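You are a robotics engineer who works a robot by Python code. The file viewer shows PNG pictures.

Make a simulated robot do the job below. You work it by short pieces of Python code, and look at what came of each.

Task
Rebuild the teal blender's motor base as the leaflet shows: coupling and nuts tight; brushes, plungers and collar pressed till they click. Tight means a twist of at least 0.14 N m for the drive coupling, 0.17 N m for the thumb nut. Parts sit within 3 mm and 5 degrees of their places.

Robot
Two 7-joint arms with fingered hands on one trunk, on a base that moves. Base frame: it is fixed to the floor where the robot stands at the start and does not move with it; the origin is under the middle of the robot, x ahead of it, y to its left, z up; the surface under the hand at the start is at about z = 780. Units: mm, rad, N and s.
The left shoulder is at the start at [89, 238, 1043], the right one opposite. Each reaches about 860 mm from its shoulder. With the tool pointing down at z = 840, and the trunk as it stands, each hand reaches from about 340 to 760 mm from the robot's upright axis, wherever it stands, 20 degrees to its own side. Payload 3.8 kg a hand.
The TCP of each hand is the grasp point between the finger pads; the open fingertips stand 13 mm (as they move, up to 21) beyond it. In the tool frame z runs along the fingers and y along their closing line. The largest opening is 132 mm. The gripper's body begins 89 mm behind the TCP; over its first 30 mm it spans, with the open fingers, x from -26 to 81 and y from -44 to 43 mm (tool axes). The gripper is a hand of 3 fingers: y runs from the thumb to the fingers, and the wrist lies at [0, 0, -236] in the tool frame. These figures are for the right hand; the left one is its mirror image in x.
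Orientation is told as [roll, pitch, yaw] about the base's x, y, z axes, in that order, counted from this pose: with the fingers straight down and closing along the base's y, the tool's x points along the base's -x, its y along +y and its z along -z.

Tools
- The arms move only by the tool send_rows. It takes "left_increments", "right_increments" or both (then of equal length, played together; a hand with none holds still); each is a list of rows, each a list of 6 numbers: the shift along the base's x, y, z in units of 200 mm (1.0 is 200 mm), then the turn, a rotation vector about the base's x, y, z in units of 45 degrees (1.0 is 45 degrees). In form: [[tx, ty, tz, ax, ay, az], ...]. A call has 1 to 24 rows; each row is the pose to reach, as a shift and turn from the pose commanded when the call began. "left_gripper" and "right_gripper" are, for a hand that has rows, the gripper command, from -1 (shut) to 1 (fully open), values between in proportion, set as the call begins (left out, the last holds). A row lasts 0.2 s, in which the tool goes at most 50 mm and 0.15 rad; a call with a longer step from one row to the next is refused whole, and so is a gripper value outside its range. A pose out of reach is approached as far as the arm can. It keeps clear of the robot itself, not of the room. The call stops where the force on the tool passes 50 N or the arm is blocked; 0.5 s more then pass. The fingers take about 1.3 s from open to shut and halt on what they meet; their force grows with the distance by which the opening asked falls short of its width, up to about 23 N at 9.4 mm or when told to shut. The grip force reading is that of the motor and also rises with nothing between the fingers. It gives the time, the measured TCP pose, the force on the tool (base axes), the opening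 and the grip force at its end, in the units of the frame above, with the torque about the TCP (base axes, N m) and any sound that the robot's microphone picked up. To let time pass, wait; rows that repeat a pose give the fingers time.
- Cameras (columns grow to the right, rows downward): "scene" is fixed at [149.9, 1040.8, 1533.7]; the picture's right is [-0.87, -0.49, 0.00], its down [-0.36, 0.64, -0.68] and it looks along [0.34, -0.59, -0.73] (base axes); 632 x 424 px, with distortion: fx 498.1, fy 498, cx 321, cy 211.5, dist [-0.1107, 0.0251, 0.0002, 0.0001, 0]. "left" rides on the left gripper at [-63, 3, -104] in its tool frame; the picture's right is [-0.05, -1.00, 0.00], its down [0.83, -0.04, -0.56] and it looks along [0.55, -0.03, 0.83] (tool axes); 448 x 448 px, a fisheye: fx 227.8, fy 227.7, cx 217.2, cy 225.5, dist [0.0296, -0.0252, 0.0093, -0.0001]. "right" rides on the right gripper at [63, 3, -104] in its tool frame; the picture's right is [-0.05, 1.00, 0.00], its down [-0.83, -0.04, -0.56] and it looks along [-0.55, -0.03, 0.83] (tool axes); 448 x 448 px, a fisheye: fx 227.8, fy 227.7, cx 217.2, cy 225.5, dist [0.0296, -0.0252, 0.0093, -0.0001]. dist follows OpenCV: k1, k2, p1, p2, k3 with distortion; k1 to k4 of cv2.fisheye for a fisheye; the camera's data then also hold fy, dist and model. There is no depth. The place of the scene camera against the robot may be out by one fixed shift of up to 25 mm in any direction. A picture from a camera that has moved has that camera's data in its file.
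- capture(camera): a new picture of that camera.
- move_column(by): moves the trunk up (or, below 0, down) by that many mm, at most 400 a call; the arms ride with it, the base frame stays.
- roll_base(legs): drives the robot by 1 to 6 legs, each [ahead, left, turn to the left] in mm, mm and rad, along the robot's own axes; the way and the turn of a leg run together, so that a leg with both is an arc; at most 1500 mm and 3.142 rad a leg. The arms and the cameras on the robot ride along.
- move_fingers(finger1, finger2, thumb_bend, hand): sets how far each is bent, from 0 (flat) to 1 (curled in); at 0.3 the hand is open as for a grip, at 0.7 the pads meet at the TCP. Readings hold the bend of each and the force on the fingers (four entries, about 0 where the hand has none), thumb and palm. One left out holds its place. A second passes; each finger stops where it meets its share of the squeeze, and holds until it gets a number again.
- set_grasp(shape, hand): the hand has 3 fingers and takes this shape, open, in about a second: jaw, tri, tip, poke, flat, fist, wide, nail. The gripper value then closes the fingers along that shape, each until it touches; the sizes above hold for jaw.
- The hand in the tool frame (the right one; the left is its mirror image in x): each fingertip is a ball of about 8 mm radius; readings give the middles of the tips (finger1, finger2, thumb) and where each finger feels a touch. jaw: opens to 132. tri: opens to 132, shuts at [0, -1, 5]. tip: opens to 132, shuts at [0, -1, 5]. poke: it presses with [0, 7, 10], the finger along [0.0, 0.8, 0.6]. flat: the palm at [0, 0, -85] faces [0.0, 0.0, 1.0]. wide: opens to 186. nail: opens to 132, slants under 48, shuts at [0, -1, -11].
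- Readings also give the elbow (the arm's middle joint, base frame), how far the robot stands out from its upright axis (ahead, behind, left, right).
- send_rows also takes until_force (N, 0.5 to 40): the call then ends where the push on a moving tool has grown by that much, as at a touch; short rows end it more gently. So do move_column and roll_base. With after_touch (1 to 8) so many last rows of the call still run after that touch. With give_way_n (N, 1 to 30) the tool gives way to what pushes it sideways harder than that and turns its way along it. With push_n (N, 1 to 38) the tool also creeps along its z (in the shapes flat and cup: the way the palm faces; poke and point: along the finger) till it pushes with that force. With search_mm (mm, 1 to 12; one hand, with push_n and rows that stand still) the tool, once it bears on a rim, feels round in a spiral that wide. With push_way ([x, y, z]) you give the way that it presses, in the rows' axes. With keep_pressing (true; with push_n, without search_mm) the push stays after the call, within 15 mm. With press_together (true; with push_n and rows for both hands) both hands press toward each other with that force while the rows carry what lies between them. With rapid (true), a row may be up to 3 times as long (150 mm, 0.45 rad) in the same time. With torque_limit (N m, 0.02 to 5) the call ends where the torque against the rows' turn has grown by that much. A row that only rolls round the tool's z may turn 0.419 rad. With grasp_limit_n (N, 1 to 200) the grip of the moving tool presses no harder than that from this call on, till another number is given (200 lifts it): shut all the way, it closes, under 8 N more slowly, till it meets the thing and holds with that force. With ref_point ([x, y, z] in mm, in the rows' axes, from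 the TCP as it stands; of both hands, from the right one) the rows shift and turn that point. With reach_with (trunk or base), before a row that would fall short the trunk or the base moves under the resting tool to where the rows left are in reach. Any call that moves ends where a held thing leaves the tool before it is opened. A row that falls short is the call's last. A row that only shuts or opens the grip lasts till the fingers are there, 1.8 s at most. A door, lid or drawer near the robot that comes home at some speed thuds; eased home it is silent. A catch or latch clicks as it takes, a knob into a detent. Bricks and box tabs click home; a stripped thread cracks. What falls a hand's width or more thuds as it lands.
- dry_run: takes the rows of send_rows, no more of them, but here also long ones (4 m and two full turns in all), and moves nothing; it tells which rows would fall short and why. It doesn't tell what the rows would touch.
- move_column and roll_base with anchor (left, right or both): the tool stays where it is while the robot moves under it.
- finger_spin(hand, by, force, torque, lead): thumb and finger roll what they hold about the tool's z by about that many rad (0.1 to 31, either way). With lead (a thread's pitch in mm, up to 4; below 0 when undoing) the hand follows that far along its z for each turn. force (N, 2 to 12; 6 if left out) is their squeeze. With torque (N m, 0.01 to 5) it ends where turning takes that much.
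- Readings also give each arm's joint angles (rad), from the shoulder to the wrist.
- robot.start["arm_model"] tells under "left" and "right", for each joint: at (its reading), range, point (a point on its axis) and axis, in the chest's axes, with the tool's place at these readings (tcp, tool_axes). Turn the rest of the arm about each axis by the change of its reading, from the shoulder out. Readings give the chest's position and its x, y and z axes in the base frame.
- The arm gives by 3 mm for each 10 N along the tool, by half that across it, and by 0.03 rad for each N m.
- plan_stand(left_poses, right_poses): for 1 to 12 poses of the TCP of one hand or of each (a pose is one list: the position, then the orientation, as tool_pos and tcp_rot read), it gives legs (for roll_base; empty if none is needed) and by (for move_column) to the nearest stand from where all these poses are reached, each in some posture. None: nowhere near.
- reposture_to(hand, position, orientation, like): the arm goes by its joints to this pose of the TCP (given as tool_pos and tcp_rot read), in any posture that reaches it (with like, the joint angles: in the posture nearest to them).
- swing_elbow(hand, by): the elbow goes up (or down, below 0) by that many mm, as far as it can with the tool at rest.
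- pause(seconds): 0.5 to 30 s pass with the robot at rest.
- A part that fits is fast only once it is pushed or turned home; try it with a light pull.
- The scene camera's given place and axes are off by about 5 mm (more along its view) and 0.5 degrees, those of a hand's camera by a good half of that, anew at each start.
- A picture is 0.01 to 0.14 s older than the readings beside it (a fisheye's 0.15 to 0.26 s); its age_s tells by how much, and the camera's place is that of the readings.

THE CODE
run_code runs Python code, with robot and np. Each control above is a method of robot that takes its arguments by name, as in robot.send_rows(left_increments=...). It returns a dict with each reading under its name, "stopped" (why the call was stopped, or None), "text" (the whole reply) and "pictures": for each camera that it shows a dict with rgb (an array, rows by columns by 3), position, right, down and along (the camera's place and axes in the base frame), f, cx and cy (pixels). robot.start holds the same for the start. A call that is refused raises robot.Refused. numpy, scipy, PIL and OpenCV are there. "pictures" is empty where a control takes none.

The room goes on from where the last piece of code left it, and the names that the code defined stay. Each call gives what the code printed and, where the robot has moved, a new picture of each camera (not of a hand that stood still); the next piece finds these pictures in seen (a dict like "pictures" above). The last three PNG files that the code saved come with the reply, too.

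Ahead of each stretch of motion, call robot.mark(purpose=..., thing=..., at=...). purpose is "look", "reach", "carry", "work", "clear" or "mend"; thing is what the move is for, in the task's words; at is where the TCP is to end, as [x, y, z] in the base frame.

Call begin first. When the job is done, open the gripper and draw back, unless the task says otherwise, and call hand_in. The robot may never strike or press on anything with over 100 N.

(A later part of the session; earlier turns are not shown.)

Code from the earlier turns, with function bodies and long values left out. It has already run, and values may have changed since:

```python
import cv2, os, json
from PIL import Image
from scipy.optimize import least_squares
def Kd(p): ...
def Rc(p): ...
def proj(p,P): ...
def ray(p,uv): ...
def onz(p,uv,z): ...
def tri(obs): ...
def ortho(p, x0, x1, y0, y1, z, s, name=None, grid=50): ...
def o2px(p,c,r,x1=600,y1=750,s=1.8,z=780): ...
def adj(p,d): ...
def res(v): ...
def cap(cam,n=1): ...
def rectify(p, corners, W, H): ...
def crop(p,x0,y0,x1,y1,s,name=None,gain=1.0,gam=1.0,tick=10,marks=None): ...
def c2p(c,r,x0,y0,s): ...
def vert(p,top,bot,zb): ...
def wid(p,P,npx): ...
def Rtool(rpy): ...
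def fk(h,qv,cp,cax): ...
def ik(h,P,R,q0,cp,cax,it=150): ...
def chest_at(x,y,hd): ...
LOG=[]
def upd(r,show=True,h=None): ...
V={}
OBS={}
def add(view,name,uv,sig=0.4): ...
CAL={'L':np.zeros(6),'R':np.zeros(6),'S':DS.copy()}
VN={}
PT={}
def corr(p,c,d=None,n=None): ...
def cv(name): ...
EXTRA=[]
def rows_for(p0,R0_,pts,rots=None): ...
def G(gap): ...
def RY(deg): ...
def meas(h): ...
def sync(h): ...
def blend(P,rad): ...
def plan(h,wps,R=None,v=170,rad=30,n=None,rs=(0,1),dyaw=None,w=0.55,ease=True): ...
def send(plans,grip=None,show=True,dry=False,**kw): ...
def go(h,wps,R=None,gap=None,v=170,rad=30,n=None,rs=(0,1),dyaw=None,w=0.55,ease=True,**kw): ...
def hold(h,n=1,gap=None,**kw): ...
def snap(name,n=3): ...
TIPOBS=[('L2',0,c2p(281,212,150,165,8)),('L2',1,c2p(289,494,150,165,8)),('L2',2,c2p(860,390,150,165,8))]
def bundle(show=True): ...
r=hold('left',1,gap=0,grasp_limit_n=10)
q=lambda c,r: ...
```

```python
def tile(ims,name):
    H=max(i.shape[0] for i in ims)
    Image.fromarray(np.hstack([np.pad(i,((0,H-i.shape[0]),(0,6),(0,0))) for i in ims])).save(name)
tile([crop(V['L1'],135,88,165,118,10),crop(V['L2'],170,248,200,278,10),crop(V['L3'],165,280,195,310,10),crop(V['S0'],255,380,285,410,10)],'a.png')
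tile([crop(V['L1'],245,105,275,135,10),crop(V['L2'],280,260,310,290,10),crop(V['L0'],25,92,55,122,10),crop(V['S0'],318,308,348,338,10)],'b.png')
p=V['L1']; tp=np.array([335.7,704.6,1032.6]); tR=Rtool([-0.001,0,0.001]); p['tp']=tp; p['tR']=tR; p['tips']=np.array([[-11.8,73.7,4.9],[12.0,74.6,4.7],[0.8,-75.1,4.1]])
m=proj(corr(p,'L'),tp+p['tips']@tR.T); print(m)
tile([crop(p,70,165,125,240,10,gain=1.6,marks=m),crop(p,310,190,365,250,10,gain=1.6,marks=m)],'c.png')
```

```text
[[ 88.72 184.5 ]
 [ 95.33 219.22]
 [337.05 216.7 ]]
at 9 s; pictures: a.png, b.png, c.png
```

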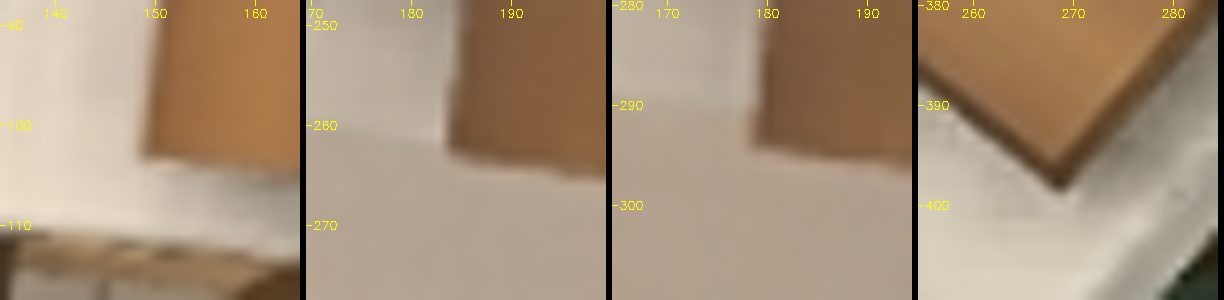

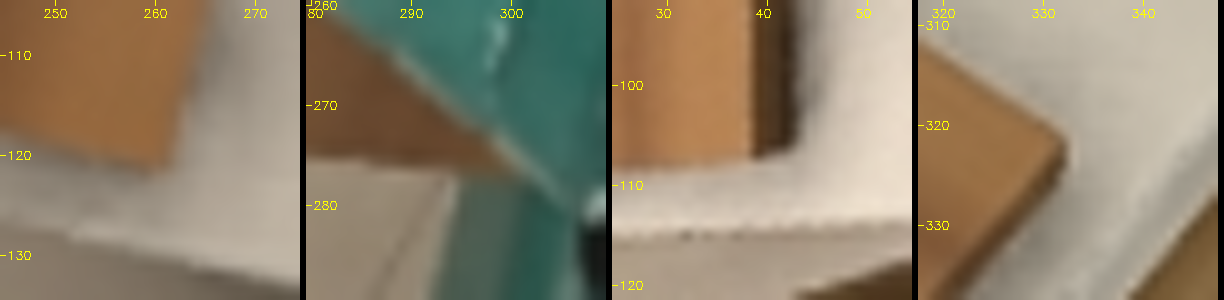

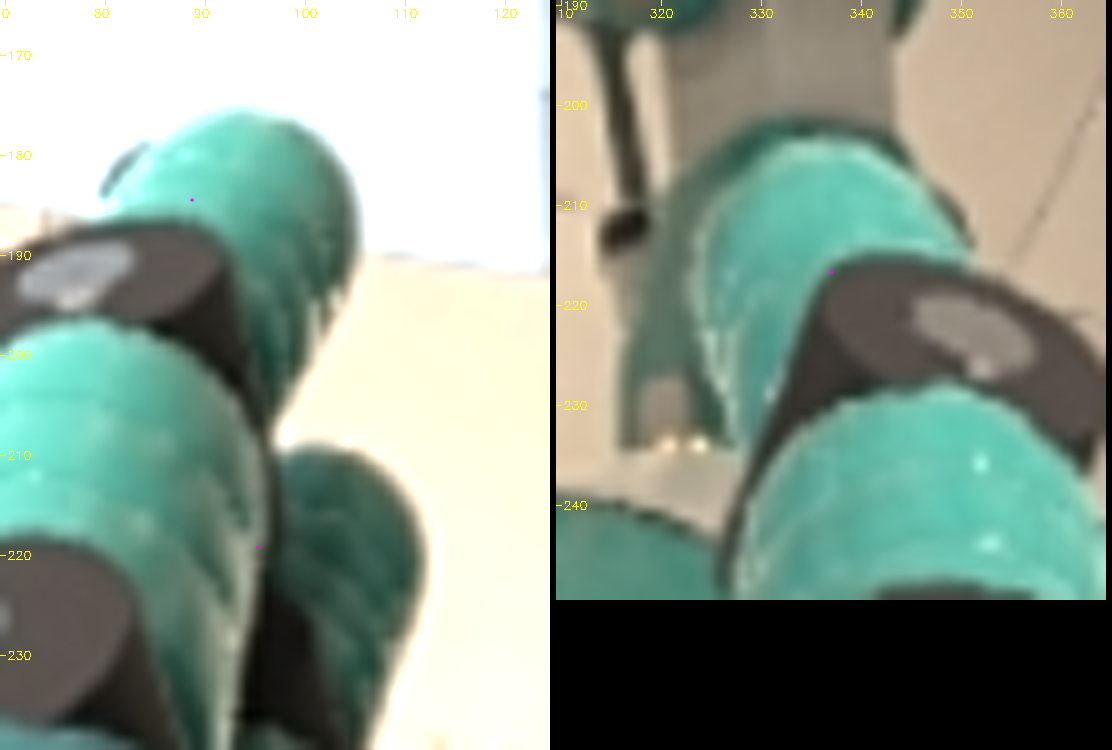

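```python
add('L1','tc1',(148.5,103.0),0.5); add('L2','tc1',(183.4,262.8),0.5); add('L3','tc1',(178.4,294.3),0.5); add('S0','tc1',(268.5,396.2),0.5)
add('L1','tc2',(261,122),0.5); add('L0','tc2',(38.6,107.6),0.5); add('S0','tc2',(332.3,321.5),0.5)
TIPOBS+= [('L1',0,np.array([93.5,187.5])),('L1',1,np.array([101,220.])),('L1',2,np.array([336,216.5]))]
EXTRA.append(lambda P:np.array([P['tc1'][2]-794.3,P['tc2'][2]-794.3])/0.4)
import inspect
def bundle(show=True,nfev=20):
    names=[k for k in OBS if len(OBS[k])>=2]
    views=sorted({v for k in names for v in OBS[k]}); hv=[v for v in views if v[0]!='S']
    X0=np.array([PT[k] if k in PT else tri([(cv(v),OBS[k][v][0]) for v in OBS[k]])[0] for k in names])
    idx={k:i for i,k in enumerate(names)}
    byv={v:([idx[k] for k in names if v in OBS[k]],np.array([OBS[k][v][0] for k in names if v in OBS[k]]),np.array([OBS[k][v][1] for k in names if v in OBS[k]])) for v in views}
    nv=len(hv)
    def unpack(x): return dict(L=x[0:6],R=x[6:12],S=x[12:18]),{v:x[18+6*i:24+6*i] for i,v in enumerate(hv)},x[18+6*nv:].reshape(-1,3)
    def res(x):
        C,N,X=unpack(x); r=[]
        for v in views:
            i,uv,sg=byv[v]; r.append(((proj(corr(V[v],v[0],C[v[0]],N.get(v)),X[i])-uv)/sg[:,None]).ravel())
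        for v,i,uv in TIPOBS:
            p=V[v]; r.append((proj(corr(p,v[0],C[v[0]]),p['tp']+p['tR']@p['tips'][i])[0]-uv)/1.3)
        for c in'LR': r+= [C[c][:3]/np.array([2,2,4.]),C[c][3:]/0.004]
        r+=[C['S'][:3]/15,C['S'][3:]/0.006]
        for v in hv: r+=[N[v][:3]/0.5,N[v][3:]/0.0012]
        P={k:X[i] for k,i in idx.items()}
        for f in EXTRA: r.append(np.atleast_1d(f(P)))
        return np.concatenate(r)
    x0=np.r_[CAL['L'],CAL['R'],CAL['S'],np.concatenate([VN.get(v,np.zeros(6)) for v in hv]),X0.ravel()]
    sol=least_squares(res,x0,x_scale=np.r_[np.tile([1,1,1,.002,.002,.002],3+nv),np.ones(X0.size)],loss='soft_l1',f_scale=2,max_nfev=nfev)
    C,N,X=unpack(sol.x); CAL.update({k:v.copy() for k,v in C.items()}); VN.update({k:v.copy() for k,v in N.items()}); PT.update({k:X[i].copy() for k,i in idx.items()})
    for c in C: print(c,C[c][:3],np.degrees(C[c][3:]))
    print('rms',np.sqrt(np.mean(sol.fun**2)))
    if show:
        for k in names:
            if show is True or k in show: print(k,PT[k],{v:np.round(proj(cv(v),PT[k])[0]-OBS[k][v][0],1).tolist() for v in OBS[k]})
bundle(); print({k:v[:3] for k,v in VN.items()})
for v,i,uv in TIPOBS:
    p=V[v]; print(v,i,proj(corr(p,v[0]),p['tp']+p['tR']@p['tips'][i])[0]-uv)
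```

```text
L [ 0.74 -0.65 -5.08] [-0.18 -0.05 -0.32]
R [ 0.22 -0.04 -3.12] [-0.02  0.08 -0.02]
S [ 1.69 -1.68 22.46] [-0.08 -0.02  0.37]
rms 0.5053760232800021
r1 [392.13 117.87 783.6 ] {'L0': [0.0, -0.2], 'R0': [0.0, 0.0], 'S0': [0.3, 0.1]}
r2 [323.55 126.75 785.27] {'L0': [0.2, 0.1], 'R0': [0.1, -0.2], 'S0': [-0.4, 0.1]}
r3 [350.14 344.62 783.38] {'L0': [-0.1, 0.0], 'R0': [-0.1, -0.4], 'S0': [-0.3, -0.2]}
r4 [418.01 336.91 783.87] {'L0': [-0.3, 0.3], 'R0': [-0.4, 0.3], 'S0': [-0.0, -0.3]}
o1 [379.95 304.98 798.23] {'L0': [0.1, 0.1], 'R0': [0.0, 0.4], 'S0': [0.2, 0.2]}
o2 [370.72 231.7  799.01] {'L0': [0.0, 0.1], 'R0': [0.0, 0.1], 'S0': [-0.0, 0.1]}
Ab [459.93 503.05 800.64] {'L0': [0.0, 0.1], 'R0': [0.0, 0.1], 'S0': [-0.6, 0.3], 'L1': [0.2, 0.3], 'R1': [0.1, 0.0]}
Bb [417.7  560.64 801.2 ] {'L0': [-0.3, 0.2], 'R0': [0.3, -0.1], 'S0': [-0.6, -0.4], 'L1': [0.3, 0.1], 'R1': [-0.2, -0.3], 'L3': [-0.8, -0.3]}
Cb [389.64 495.5  800.17] {'L0': [-0.2, 0.1], 'R0': [0.1, -0.1], 'S0': [-0.2, -0.0], 'L1': [-0.3, 0.2], 'R1': [0.1, 0.1]}
At [459.9  503.13 896.75] {'L0': [0.6, 0.1], 'S0': [0.2, -0.6], 'L1': [0.0, -0.1], 'R1': [0.1, -0.0]}
Bt [417.59 560.67 897.1 ] {'L0': [0.5, 0.0], 'S0': [0.4, -1.3], 'L1': [-0.2, -0.0], 'R1': [0.0, 0.2]}
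Ct [389.58 495.74 896.9 ] {'L0': [0.3, -0.3], 'S0': [1.2, -1.4], 'L1': [0.0, -0.3], 'R1': [-0.1, -0.3]}
red2 [482.99 745.01 808.47] {'S0': [0.0, 0.1], 'L1': [-0.1, -0.0], 'L2': [0.3, 0.0], 'L3': [-0.1, -0.0]}
red3 [469.14 784.33 808.79] {'S0': [-0.0, 0.1], 'L1': [-0.1, -0.1], 'L2': [0.0, 0.1], 'L3': [0.1, -0.1]}
yel1 [566.95 700.29 805.74] {'S0': [0.1, 0.0], 'L2': [-0.1, 0.0], 'L3': [0.1, -0.1]}
yel2 [573.88 754.34 805.58] {'S0': [0.2, -0.1], 'L2': [0.0, 0.0], 'L3': [-0.1, -0.1]}
wh1 [505.28 652.2  810.94] {'S0': [-0.2, -0.0], 'L1': [0.1, 0.1], 'L2': [-0.2, -0.2], 'L3': [0.1, 0.2]}
wh2 [512.22 706.82 810.51] {'S0': [-0.0, -0.0], 'L1': [-0.1, 0.3], 'L2': [-0.1, -0.2], 'L3': [0.2, 0.0]}
wh3 [519.13 761.18 811.16] {'S0': [0.1, -0.0], 'L1': [0.0, -0.1], 'L2': [0.1, 0.1], 'L3': [-0.1, -0.1]}
nut1 [541.5  671.43 817.76] {'S0': [-0.0, 0.1], 'L2': [0.1, 0.1], 'L3': [-0.1, -0.0]}
nut2 [452.83 658.27 817.27] {'S0': [0.1, -0.1], 'L1': [0.1, -0.2], 'L2': [0.0, -0.0], 'L3': [-0.2, 0.1]}
nut3 [411.04 707.15 817.89] {'S0': [0.0, -0.0], 'L1': [-0.0, -0.0]}
wash [404.84 757.37 797.6 ] {'S0': [0.0, 0.2], 'L1': [-0.0, -0.2], 'L2': [0.1, 0.2], 'L3': [0.0, -0.1]}
mh2 [549.89 346.1  795.43] {'R1': [0.0, 0.0], 'S0': [0.0, 0.0]}
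mh3 [563.65 415.68 795.09] {'R1': [-0.0, -0.2], 'S0': [-0.1, -0.1]}
bh2 [560.13 370.28 830.5 ] {'R1': [-0.0, 0.7], 'S0': [0.2, 0.2]}
mshaft [577.01 377.05 875.74] {'R1': [0.0, -0.4], 'S0': [-0.1, -0.2]}
tc1 [379.35 809.43 794.22] {'L1': [0.0, 0.1], 'L2': [-0.1, 0.4], 'L3': [0.1, -0.2], 'S0': [-0.3, -0.1]}
tc2 [357.36 641.2  794.37] {'L1': [-0.1, -0.3], 'L0': [0.2, 0.2], 'S0': [0.2, 0.1]}
{'L0': array([-0.45, -0.01, -0.09]), 'L1': array([ 0.55,  0.21, -0.07]), 'R0': array([ 0.04, -0.01,  0.04]), 'R1': array([-0.07,  0.02, -0.  ]), 'L2': array([-0.93, -0.62,  0.51]), 'L3': array([ 0.81,  0.34, -0.37])}
L2 0 [2.18 0.28]
L2 1 [1.56 0.03]
L2 2 [-0.19  1.96]
L1 0 [-0.93 -2.03]
L1 1 [-2.16 -0.67]
L1 2 [-1.18  0.25]
at 9 s; pictures: none, as the robot has not moved
```

```python
robot.mark(purpose='mend',thing='red spacer',at=[469,782,809.8])
r=go('left',[[468.9,782.0,809.6]],n=2,gap=24); print(r['left_fingertips'],r['left_bend'])
robot.mark(purpose='reach',thing='red spacer',at=[469,782,809.8])
r=hold('left',1,gap=0,grasp_limit_n=10); print(r['left_fingertips'],r['left_bend'])
snap('L4',2); crop(V['L4'],150,160,290,270,7,'a.png',gain=1.3)
```

```text
t=10.3 stop=None
 left: p=[467.9, 783.0, 808.7] rot=[-0.001, -0.001, 0.001] F=[0.6, 0.1, -0.2] M=[-0.02, 0.03, 0.02] gap=26.2 gf=0.0 ff=[0.0, 0.0, 0.0, 0.1, 0.1, 0.0]
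 extra: {"left joints allow a turn about the tool's z of": [1.92, -3.84]}
[[-12.0, 21.2, 5.5], [11.6, 20.2, 4.6], [0.2, -22.7, 3.8]] [0.62, 0.63, 0.62]
t=11.6 stop=None
 left: p=[468.0, 783.1, 808.9] rot=[-0.001, -0.001, 0.001] F=[0.4, -0.3, 0.2] M=[-0.01, 0.03, -0.03] gap=4.9 gf=10.2 ff=[3.1, 3.4, 0.1, 0.0, 6.2, 0.0]
 extra: {'left_mean force': [-0.11, 0.06, 0.26], 'left_touch': [[-6.8, 5.9, 4.6], [6.8, 7.1, 5.3], [0.2, -3.6, 3.9]], 'right_mean force': [0.3, -0.09, -0.01], "left joints allow a turn about the tool's z of": [1.92, -3.84]}
[[-12.3, 9.2, 4.7], [11.7, 12.5, 5.8], [-0.8, -11.2, 3.8]] [0.69, 0.68, 0.69]
at 12 s; pictures: scene, left, a.png
```

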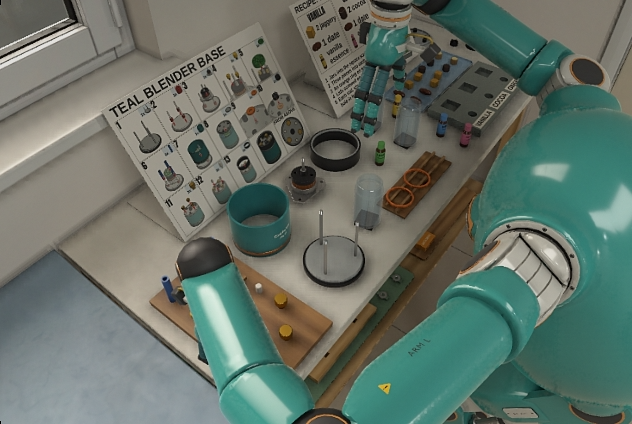

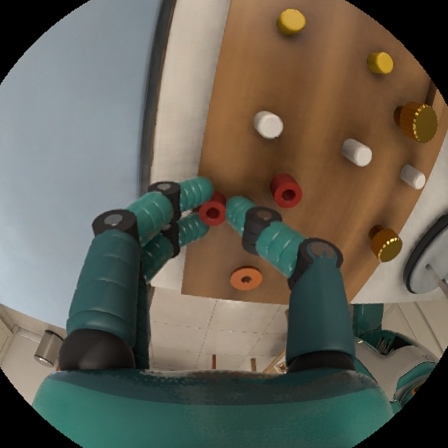

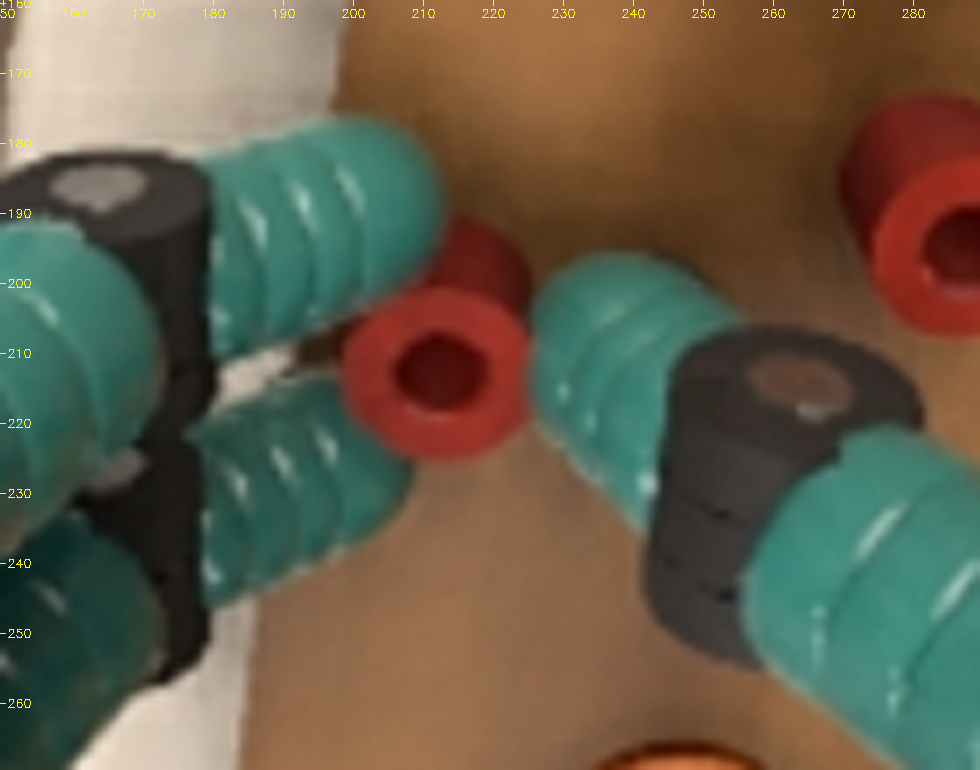

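```python
def tool_pt(name,uv,zt):
    # point in the tool frame on the plane z=zt seen at pixel uv
    p=V[name]; c=corr(p,name[0]); o=(c['position']-p['tp'])@p['tR']; d=ray(c,uv)@p['tR']
    return o+d*((zt-o[2])/d[:,2])[:,None]
print(tool_pt('L4',c2p(440,372,150,160,7),0.3))
robot.mark(purpose='carry',thing='red spacer',at=[417.6,557.4,835])
r=go('left',[[468.9,782,930],[417.6,590,930],[417.6,557.4,926]],rad=[70,20])
snap('L5'); crop(V['L5'],150,140,290,270,7,'a.png',gain=1.2,marks=proj(cv('L5'),[PT['Bt'],PT['Bb']]))
```

```text
[[-1.67  1.78  0.3 ]]
t=14.5 stop=None
 left: p=[417.4, 559.1, 926.1] rot=[0.001, -0.001, -0.001] F=[0.4, -0.1, 0.1] M=[0.01, -0.01, 0.02] gap=5.6 gf=9.6 ff=[5.0, 5.4, 0.1, 0.0, 8.5, 0.0]
 extra: {'left_touch': [[-5.9, 7.3, 5.1], [7.6, 6.0, 4.8], [0.2, -4.6, 3.5]], "left joints allow a turn about the tool's z of": [2.967, -3.142]}
at 15 s; pictures: scene, left, a.png
```

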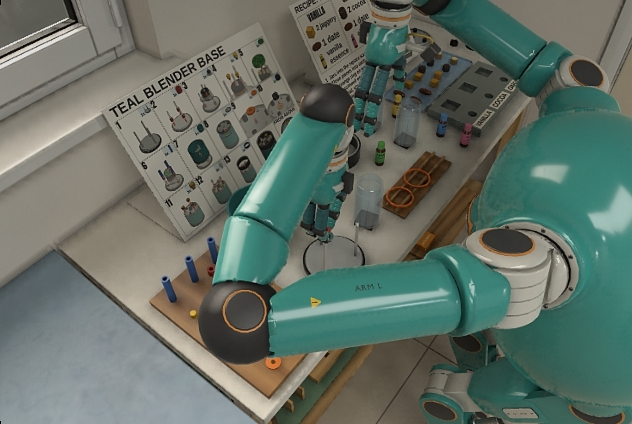

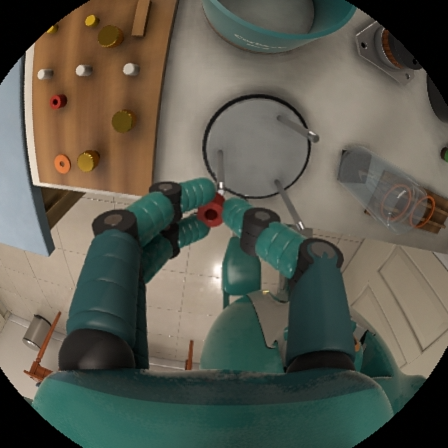

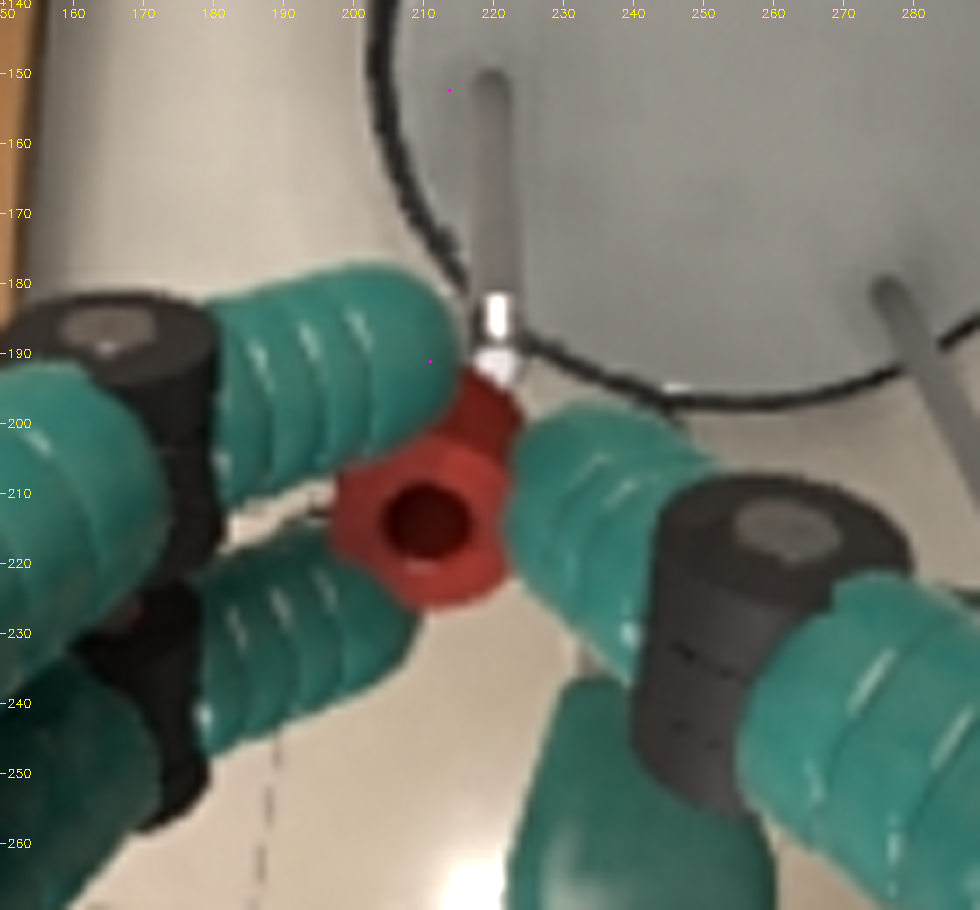

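```python
mk=proj(cv('L5'),list(PT.values()))
crop(V['L5'],25,10,175,205,6,'a.png',gain=1.2,marks=mk)
crop(V['L5'],195,10,440,240,5,'b.png',gain=1.2,marks=mk)
print(LOG[-1]['text'])
snap('R2'); snap('S1')
tile([crop(V['R2'],255,90,375,200,6,gain=1.3,marks=proj(cv('R2'),list(PT.values()))),crop(V['S1'],295,200,375,290,7,gain=1.3,marks=proj(cv('S1'),list(PT.values())))],'c.png')
```

```text
time_s: 14.5
left_tool_pos: [417.4, 559.1, 926.1]
left_tcp_rot: [0.001, -0.001, -0.001]
left_wrist_force: [0.4, -0.1, 0.1]
left_moment: [0.01, -0.01, 0.02]
left_finger_gap: 5.6
left_grip_force: 9.6
left_shape: tip
left_bend: [0.69, 0.68, 0.69]
left_finger forces: [5.0, 5.4, 0.1, 0.0, 8.5, 0.0]
left_fingertips: [[-11.5, 9.0, 4.8], [12.7, 11.0, 5.0], [-0.3, -10.2, 4.2]]
left_touch: [[-5.9, 7.3, 5.1], [7.6, 6.0, 4.8], [0.2, -4.6, 3.5]]
left_joint angles: [1.854, 1.304, -0.845, 2.29, -1.248, 1.792, -0.099]
left_elbow: [359.8, 840.5, 1087.4]
right_tool_pos: [411.5, 379.7, 1067.5]
right_tcp_rot: [0.003, 0.0, -0.002]
right_wrist_force: [-0.1, 0.6, 0.3]
right_moment: [-0.01, -0.01, -0.04]
right_finger_gap: 132.0
right_grip_force: 0.0
right_shape: jaw
right_bend: [0.3, 0.3, 0.3]
right_finger forces: [0.1, 0.0, 0.0, 0.1, 0.0, 0.1]
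right_fingertips: [[12.6, 73.8, 4.9], [-12.4, 74.1, 5.2], [0.0, -75.1, 3.8]]
right_joint angles: [2.318, 0.688, -0.855, 1.77, 2.005, -2.016, 0.199]
right_elbow: [439.2, 115.8, 1165.5]
left joints allow a turn about the tool's z of: [2.967, -3.142]
trunk travel left (down, up): [-350.0, 132.0]
robot x, y, heading: [43.3, 381.7, -0.001]
stands out: [465.0, 280.0, 532.0, 326.0]
chest position: [87.1, 379.6, 1045.7]
chest axes: [[0.872, -0.0007, -0.4895], [0.0008, 1.0, 0.0001], [0.4895, -0.0005, 0.872]]
at 15 s; pictures: a.png, b.png, c.png
```

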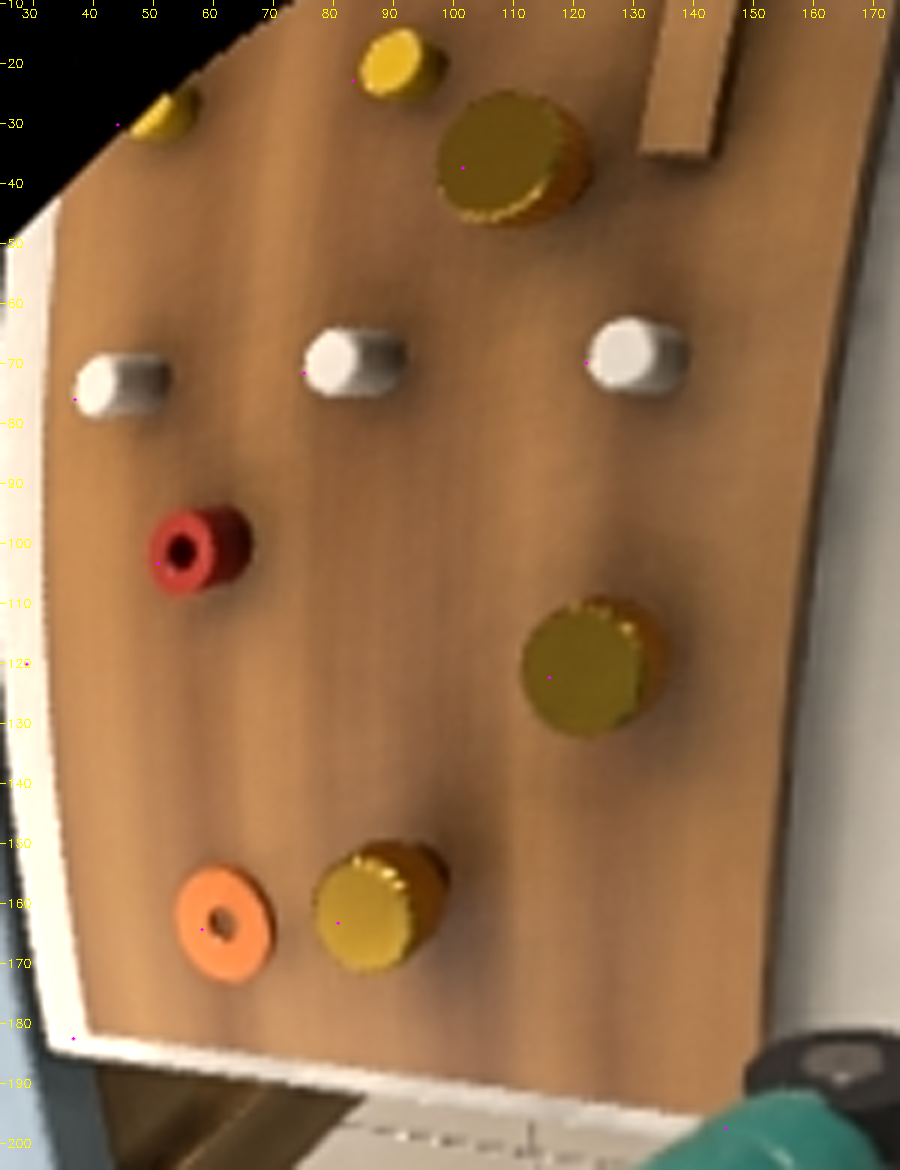

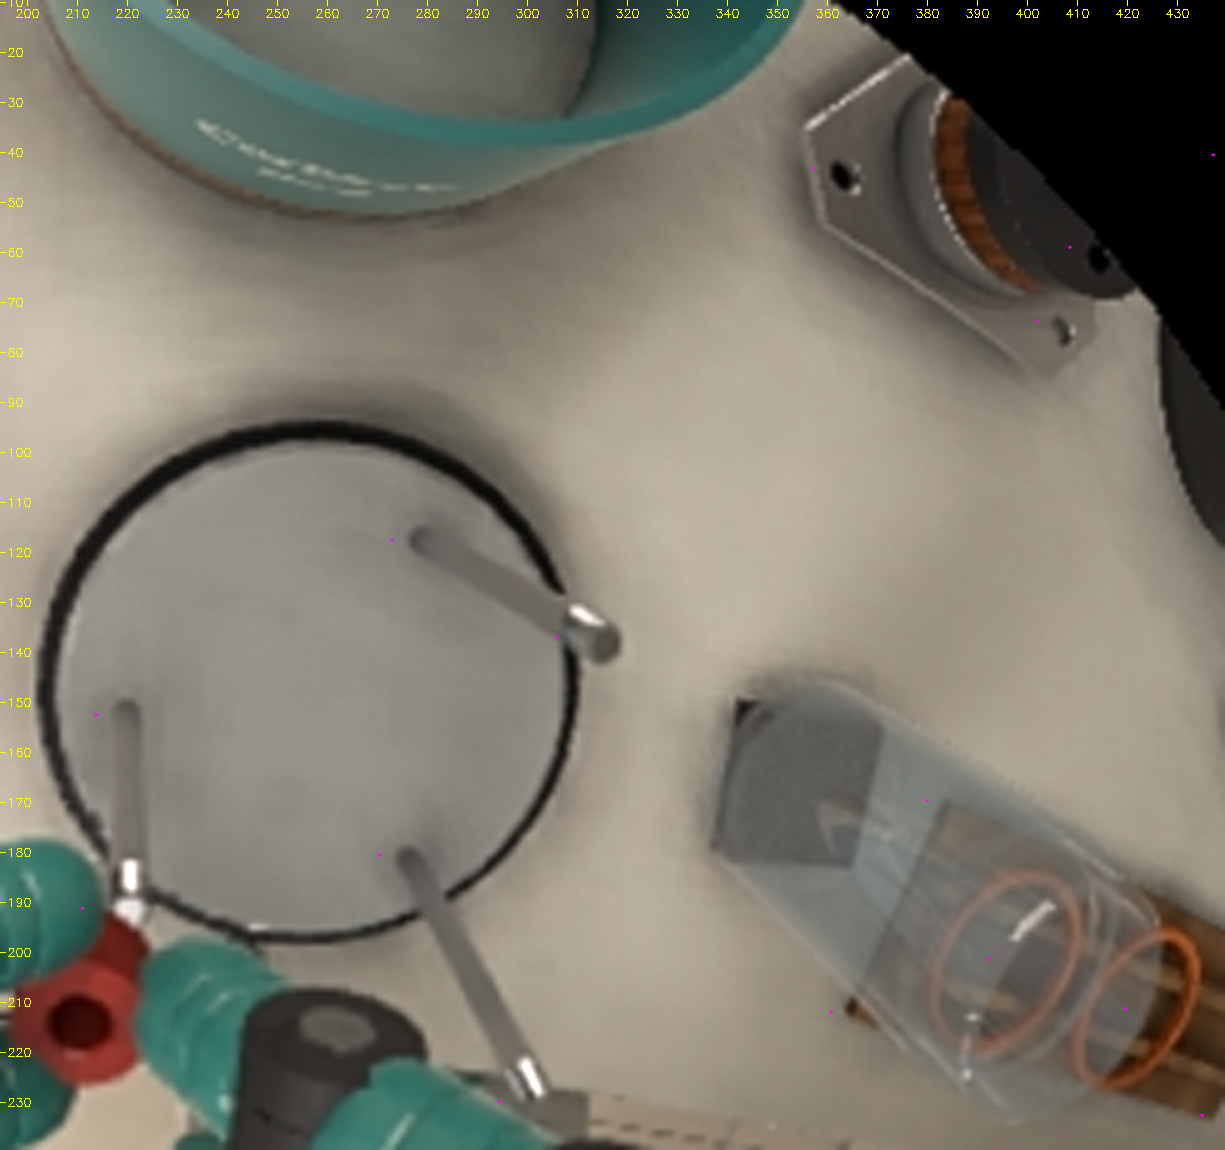

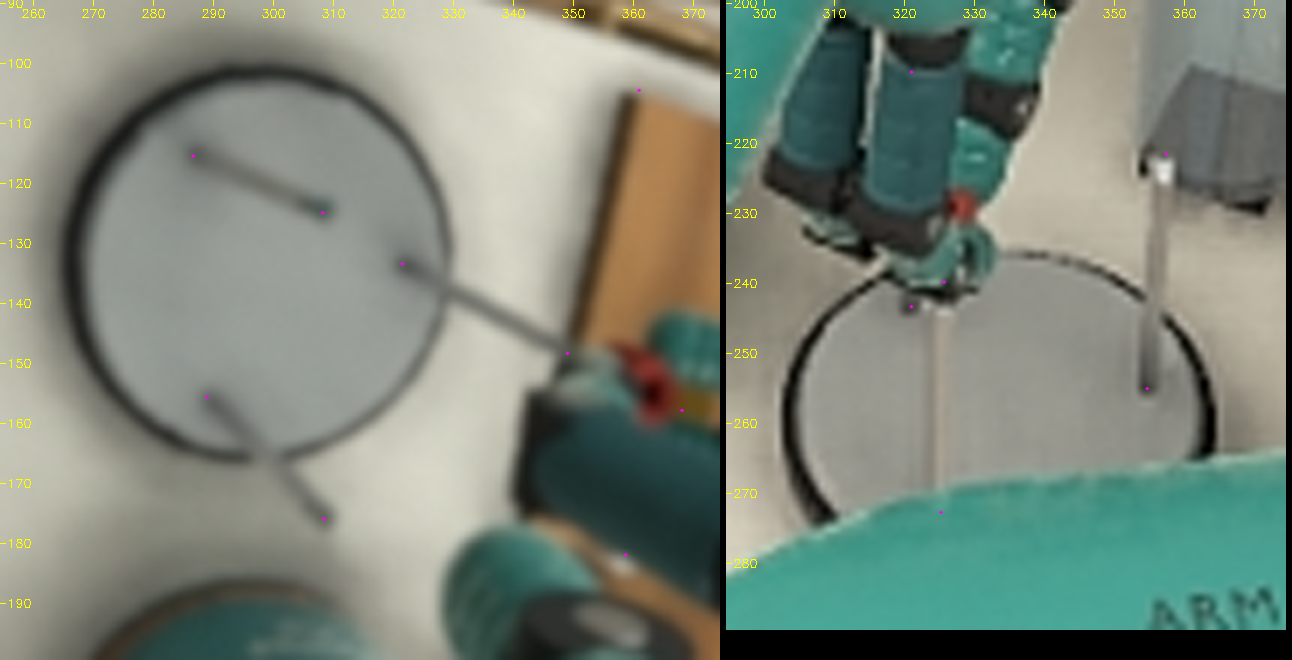

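```python
for n in('L2','L3','L4','L5'):
    p=V[n]; print(n,p['position'],p['tp'],(p['position']-p['tp'])@p['tR'],p['age_s'])
r=robot.capture(camera='left'); p=r['pictures']['left']; print(r.get('time_s'),p['position'],p['age_s'],np.abs(p['rgb'].astype(float)-V['L5']['flt']).mean(), r['text'][:300])
print(tri([(cv('R2'),np.array([363.5,155.2])),(cv('S1'),np.array([328.0,228.5]))]))
for r in LOG:
    P,Rt,pp,_=fk('left',r['left_joint angles'],np.array(r['chest position']),r['chest axes']); print(P,r['left_tool_pos'])
```

```text
L2 [529.4 785.9 949.1] [467.1 780.3 844.6] [ -62.31    5.43 -104.51] 0.229
L3 [528.1 785.4 913.3] [468.4 781.9 808.3] [ -60.01    3.04 -104.84] 0.23
L4 [530.6 786.  912.8] [468.  783.1 808.9] [ -62.71    2.73 -103.84] 0.232
L5 [ 479.3  560.  1031.3] [417.4 559.1 926.1] [ -62.      1.07 -105.14] 0.218
None [ 479.3  560.  1031.3] 0.218 4.721166491358015 taken
(array([414.39, 562.05, 931.28]), [array([-0.1, -1.5]), array([-0.9, -0.6])])
[467.46 780.94 844.82] [467.1, 780.3, 844.6]
[467.6  782.48 807.49] [467.3, 780.9, 808.4]
[468.62 782.77 808.41] [468.4, 781.9, 808.3]
[468.63 783.59 808.94] [467.9, 783.0, 808.7]
[468.63 781.79 809.44] [468.0, 783.1, 808.9]
[417.43 557.71 925.66] [417.4, 559.1, 926.1]
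at 15 s; pictures: none, as the robot has not moved
```

```python
snap('L6'); 
tile([crop(V['L5'],190,140,290,240,6,gain=1.2,marks=proj(cv('L5'),list(PT.values()))),crop(V['L6'],190,140,290,240,6,gain=1.2,marks=proj(cv('L6'),list(PT.values())))],'a.png')
print(np.abs(V['L6']['flt']-p['rgb']).mean(),np.abs(V['L6']['flt']-V['L5']['flt']).mean())
```

```text
3.7960334 1.0000448
at 15 s; pictures: a.png
```

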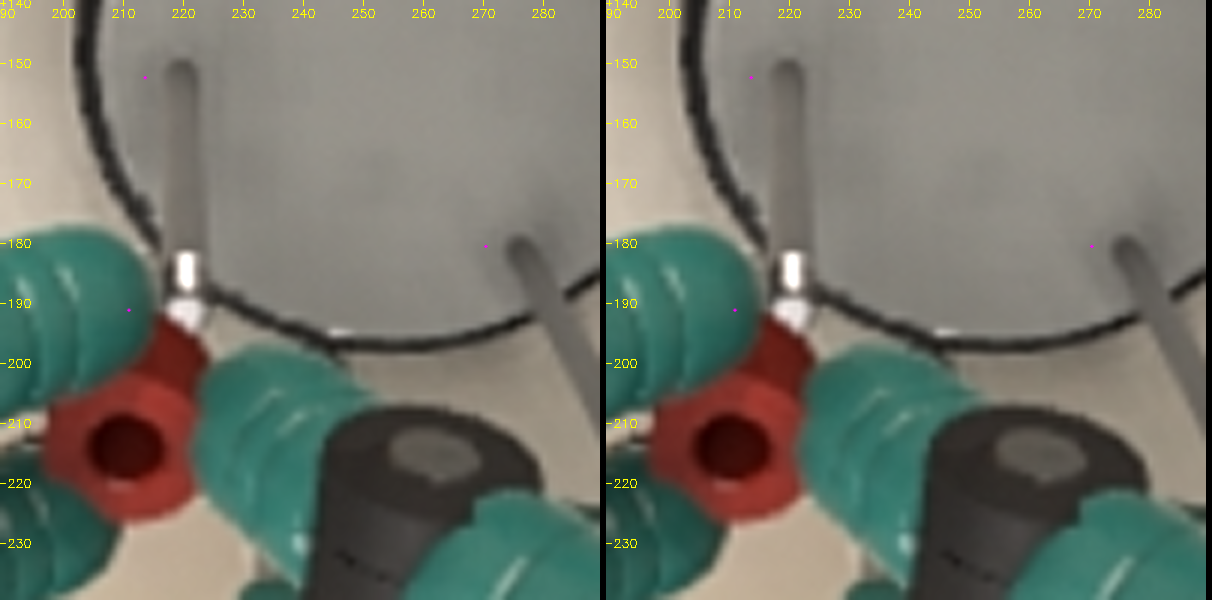

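```python
r=upd(robot.pause(seconds=0.5),True,'left')
snap('L6'); print(V['L6']['position'])
tile([crop(V['L5'],190,140,290,240,6,gain=1.2,marks=proj(cv('L5'),list(PT.values()))),crop(V['L6'],190,140,290,240,6,gain=1.2,marks=proj(cv('L6'),list(PT.values())))],'a.png')
```

```text
t=15.0 stop=None
 left: p=[417.5, 559.5, 925.8] rot=[-0.001, -0.001, 0.001] F=[0.5, -0.3, 0.0] M=[0.03, 0.04, 0.0] gap=5.6 gf=9.8 ff=[4.9, 5.4, 0.1, 0.0, 8.6, 0.2]
 extra: {'left_mean force': [0.23, -0.06, 0.16], 'left_touch': [[-6.3, 7.0, 4.6], [7.2, 6.9, 4.8], [0.2, -3.5, 4.0]], 'right_mean force': [0.15, 0.08, -0.08]}
[ 478.4  561.3 1030.4]
at 15 s; pictures: scene, a.png
```

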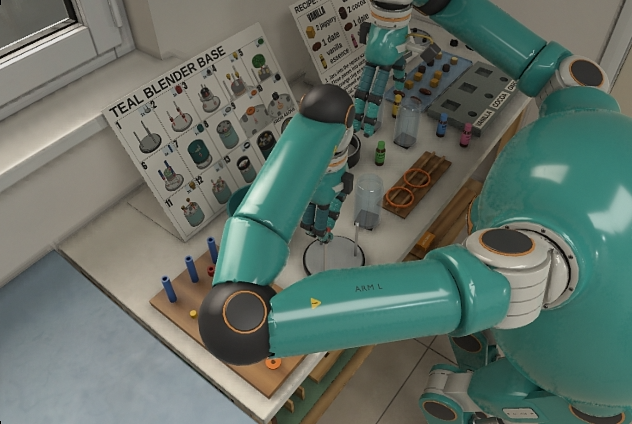

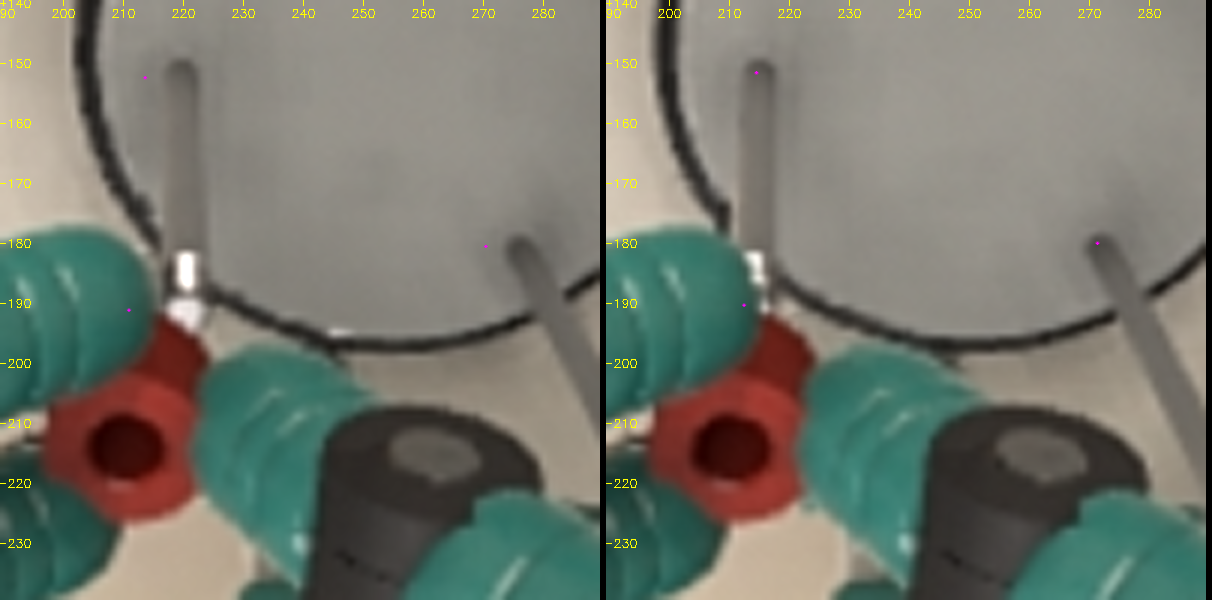

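```python
def circ(C,r,n=48,R=None):
    a=np.linspace(0,2*np.pi,n+1); P=np.c_[r*np.cos(a),r*np.sin(a),0*a]
    if R is not None: P=P@R.T
    return P+np.array(C,float)
def over(p,c,x0,y0,x1,y1,s,curves=(),marks=None,name=None,gain=1.2,gam=1.0,tick=10):
    im=crop(p,x0,y0,x1,y1,s,None,gain,gam,tick,None if marks is None else proj(c,marks))
    cols=[(255,255,0),(0,255,255),(255,0,255),(0,255,0),(255,128,0),(255,255,255)]
    for i,cu in enumerate(curves):
        uv=proj(c,cu); pts=np.round((((uv-[x0,y0]+0.5)*s-0.5))*8).astype(np.int32)
        for a in pts: cv2.circle(im,tuple(int(z) for z in a),6,cols[i%6],-1,cv2.LINE_AA,3)
    if name: Image.fromarray(im).save(name)
    return im
def blob(p,uv,rad,dark=True,ch=None):
    # centroid of the dark (or bright) spot near uv
    im=p['flt']; g=im.mean(2) if ch is None else im@np.array(ch,float)
    s=6; u=np.array(uv,float)
    for it in range(3):
        xs=np.arange(-rad*s,rad*s+1)/s; X,Y=np.meshgrid(xs,xs)
        w=cv2.remap(g.astype(np.float32),(X+u[0]).astype(np.float32),(Y+u[1]).astype(np.float32),cv2.INTER_CUBIC)
        if not dark: w=-w
        Rr=np.hypot(X,Y); lo=np.percentile(w[Rr<rad*0.6],20); hi=np.median(w[(Rr>rad*0.85)&(Rr<=rad)])
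        m=((w<(lo+hi)/2)&(Rr<=rad)).astype(np.uint8)
        n,lab,stt,cen=cv2.connectedComponentsWithStats(m); 
        if n<2: return u,0
        k=1+np.argmax(stt[1:,4]); cnt=max(cv2.findContours((lab==k).astype(np.uint8),0,1)[0],key=len); hull=np.zeros_like(m); cv2.fillConvexPoly(hull,cv2.convexHull(cnt),1)
        u=u+[X[hull>0].mean(),Y[hull>0].mean()]
    return u,2*np.sqrt(hull.sum()/np.pi)/s
mk=proj(cv('L6'),list(PT.values()))
crop(V['L6'],25,10,175,205,6,'a.png',gain=1.2,marks=mk)
crop(V['L6'],190,30,420,240,5,'b.png',gain=1.2,marks=mk)
print(blob(V['L6'],(210.4,214.3),9,ch=[1,0,0]),blob(V['L4'],(212.3,212.7),9,ch=[1,0,0]))
```

```text
(array([210.03, 214.27]), np.float64(12.324956439676825)) (array([212.3 , 212.62]), np.float64(12.198040330657888))
at 15 s; pictures: a.png, b.png
```

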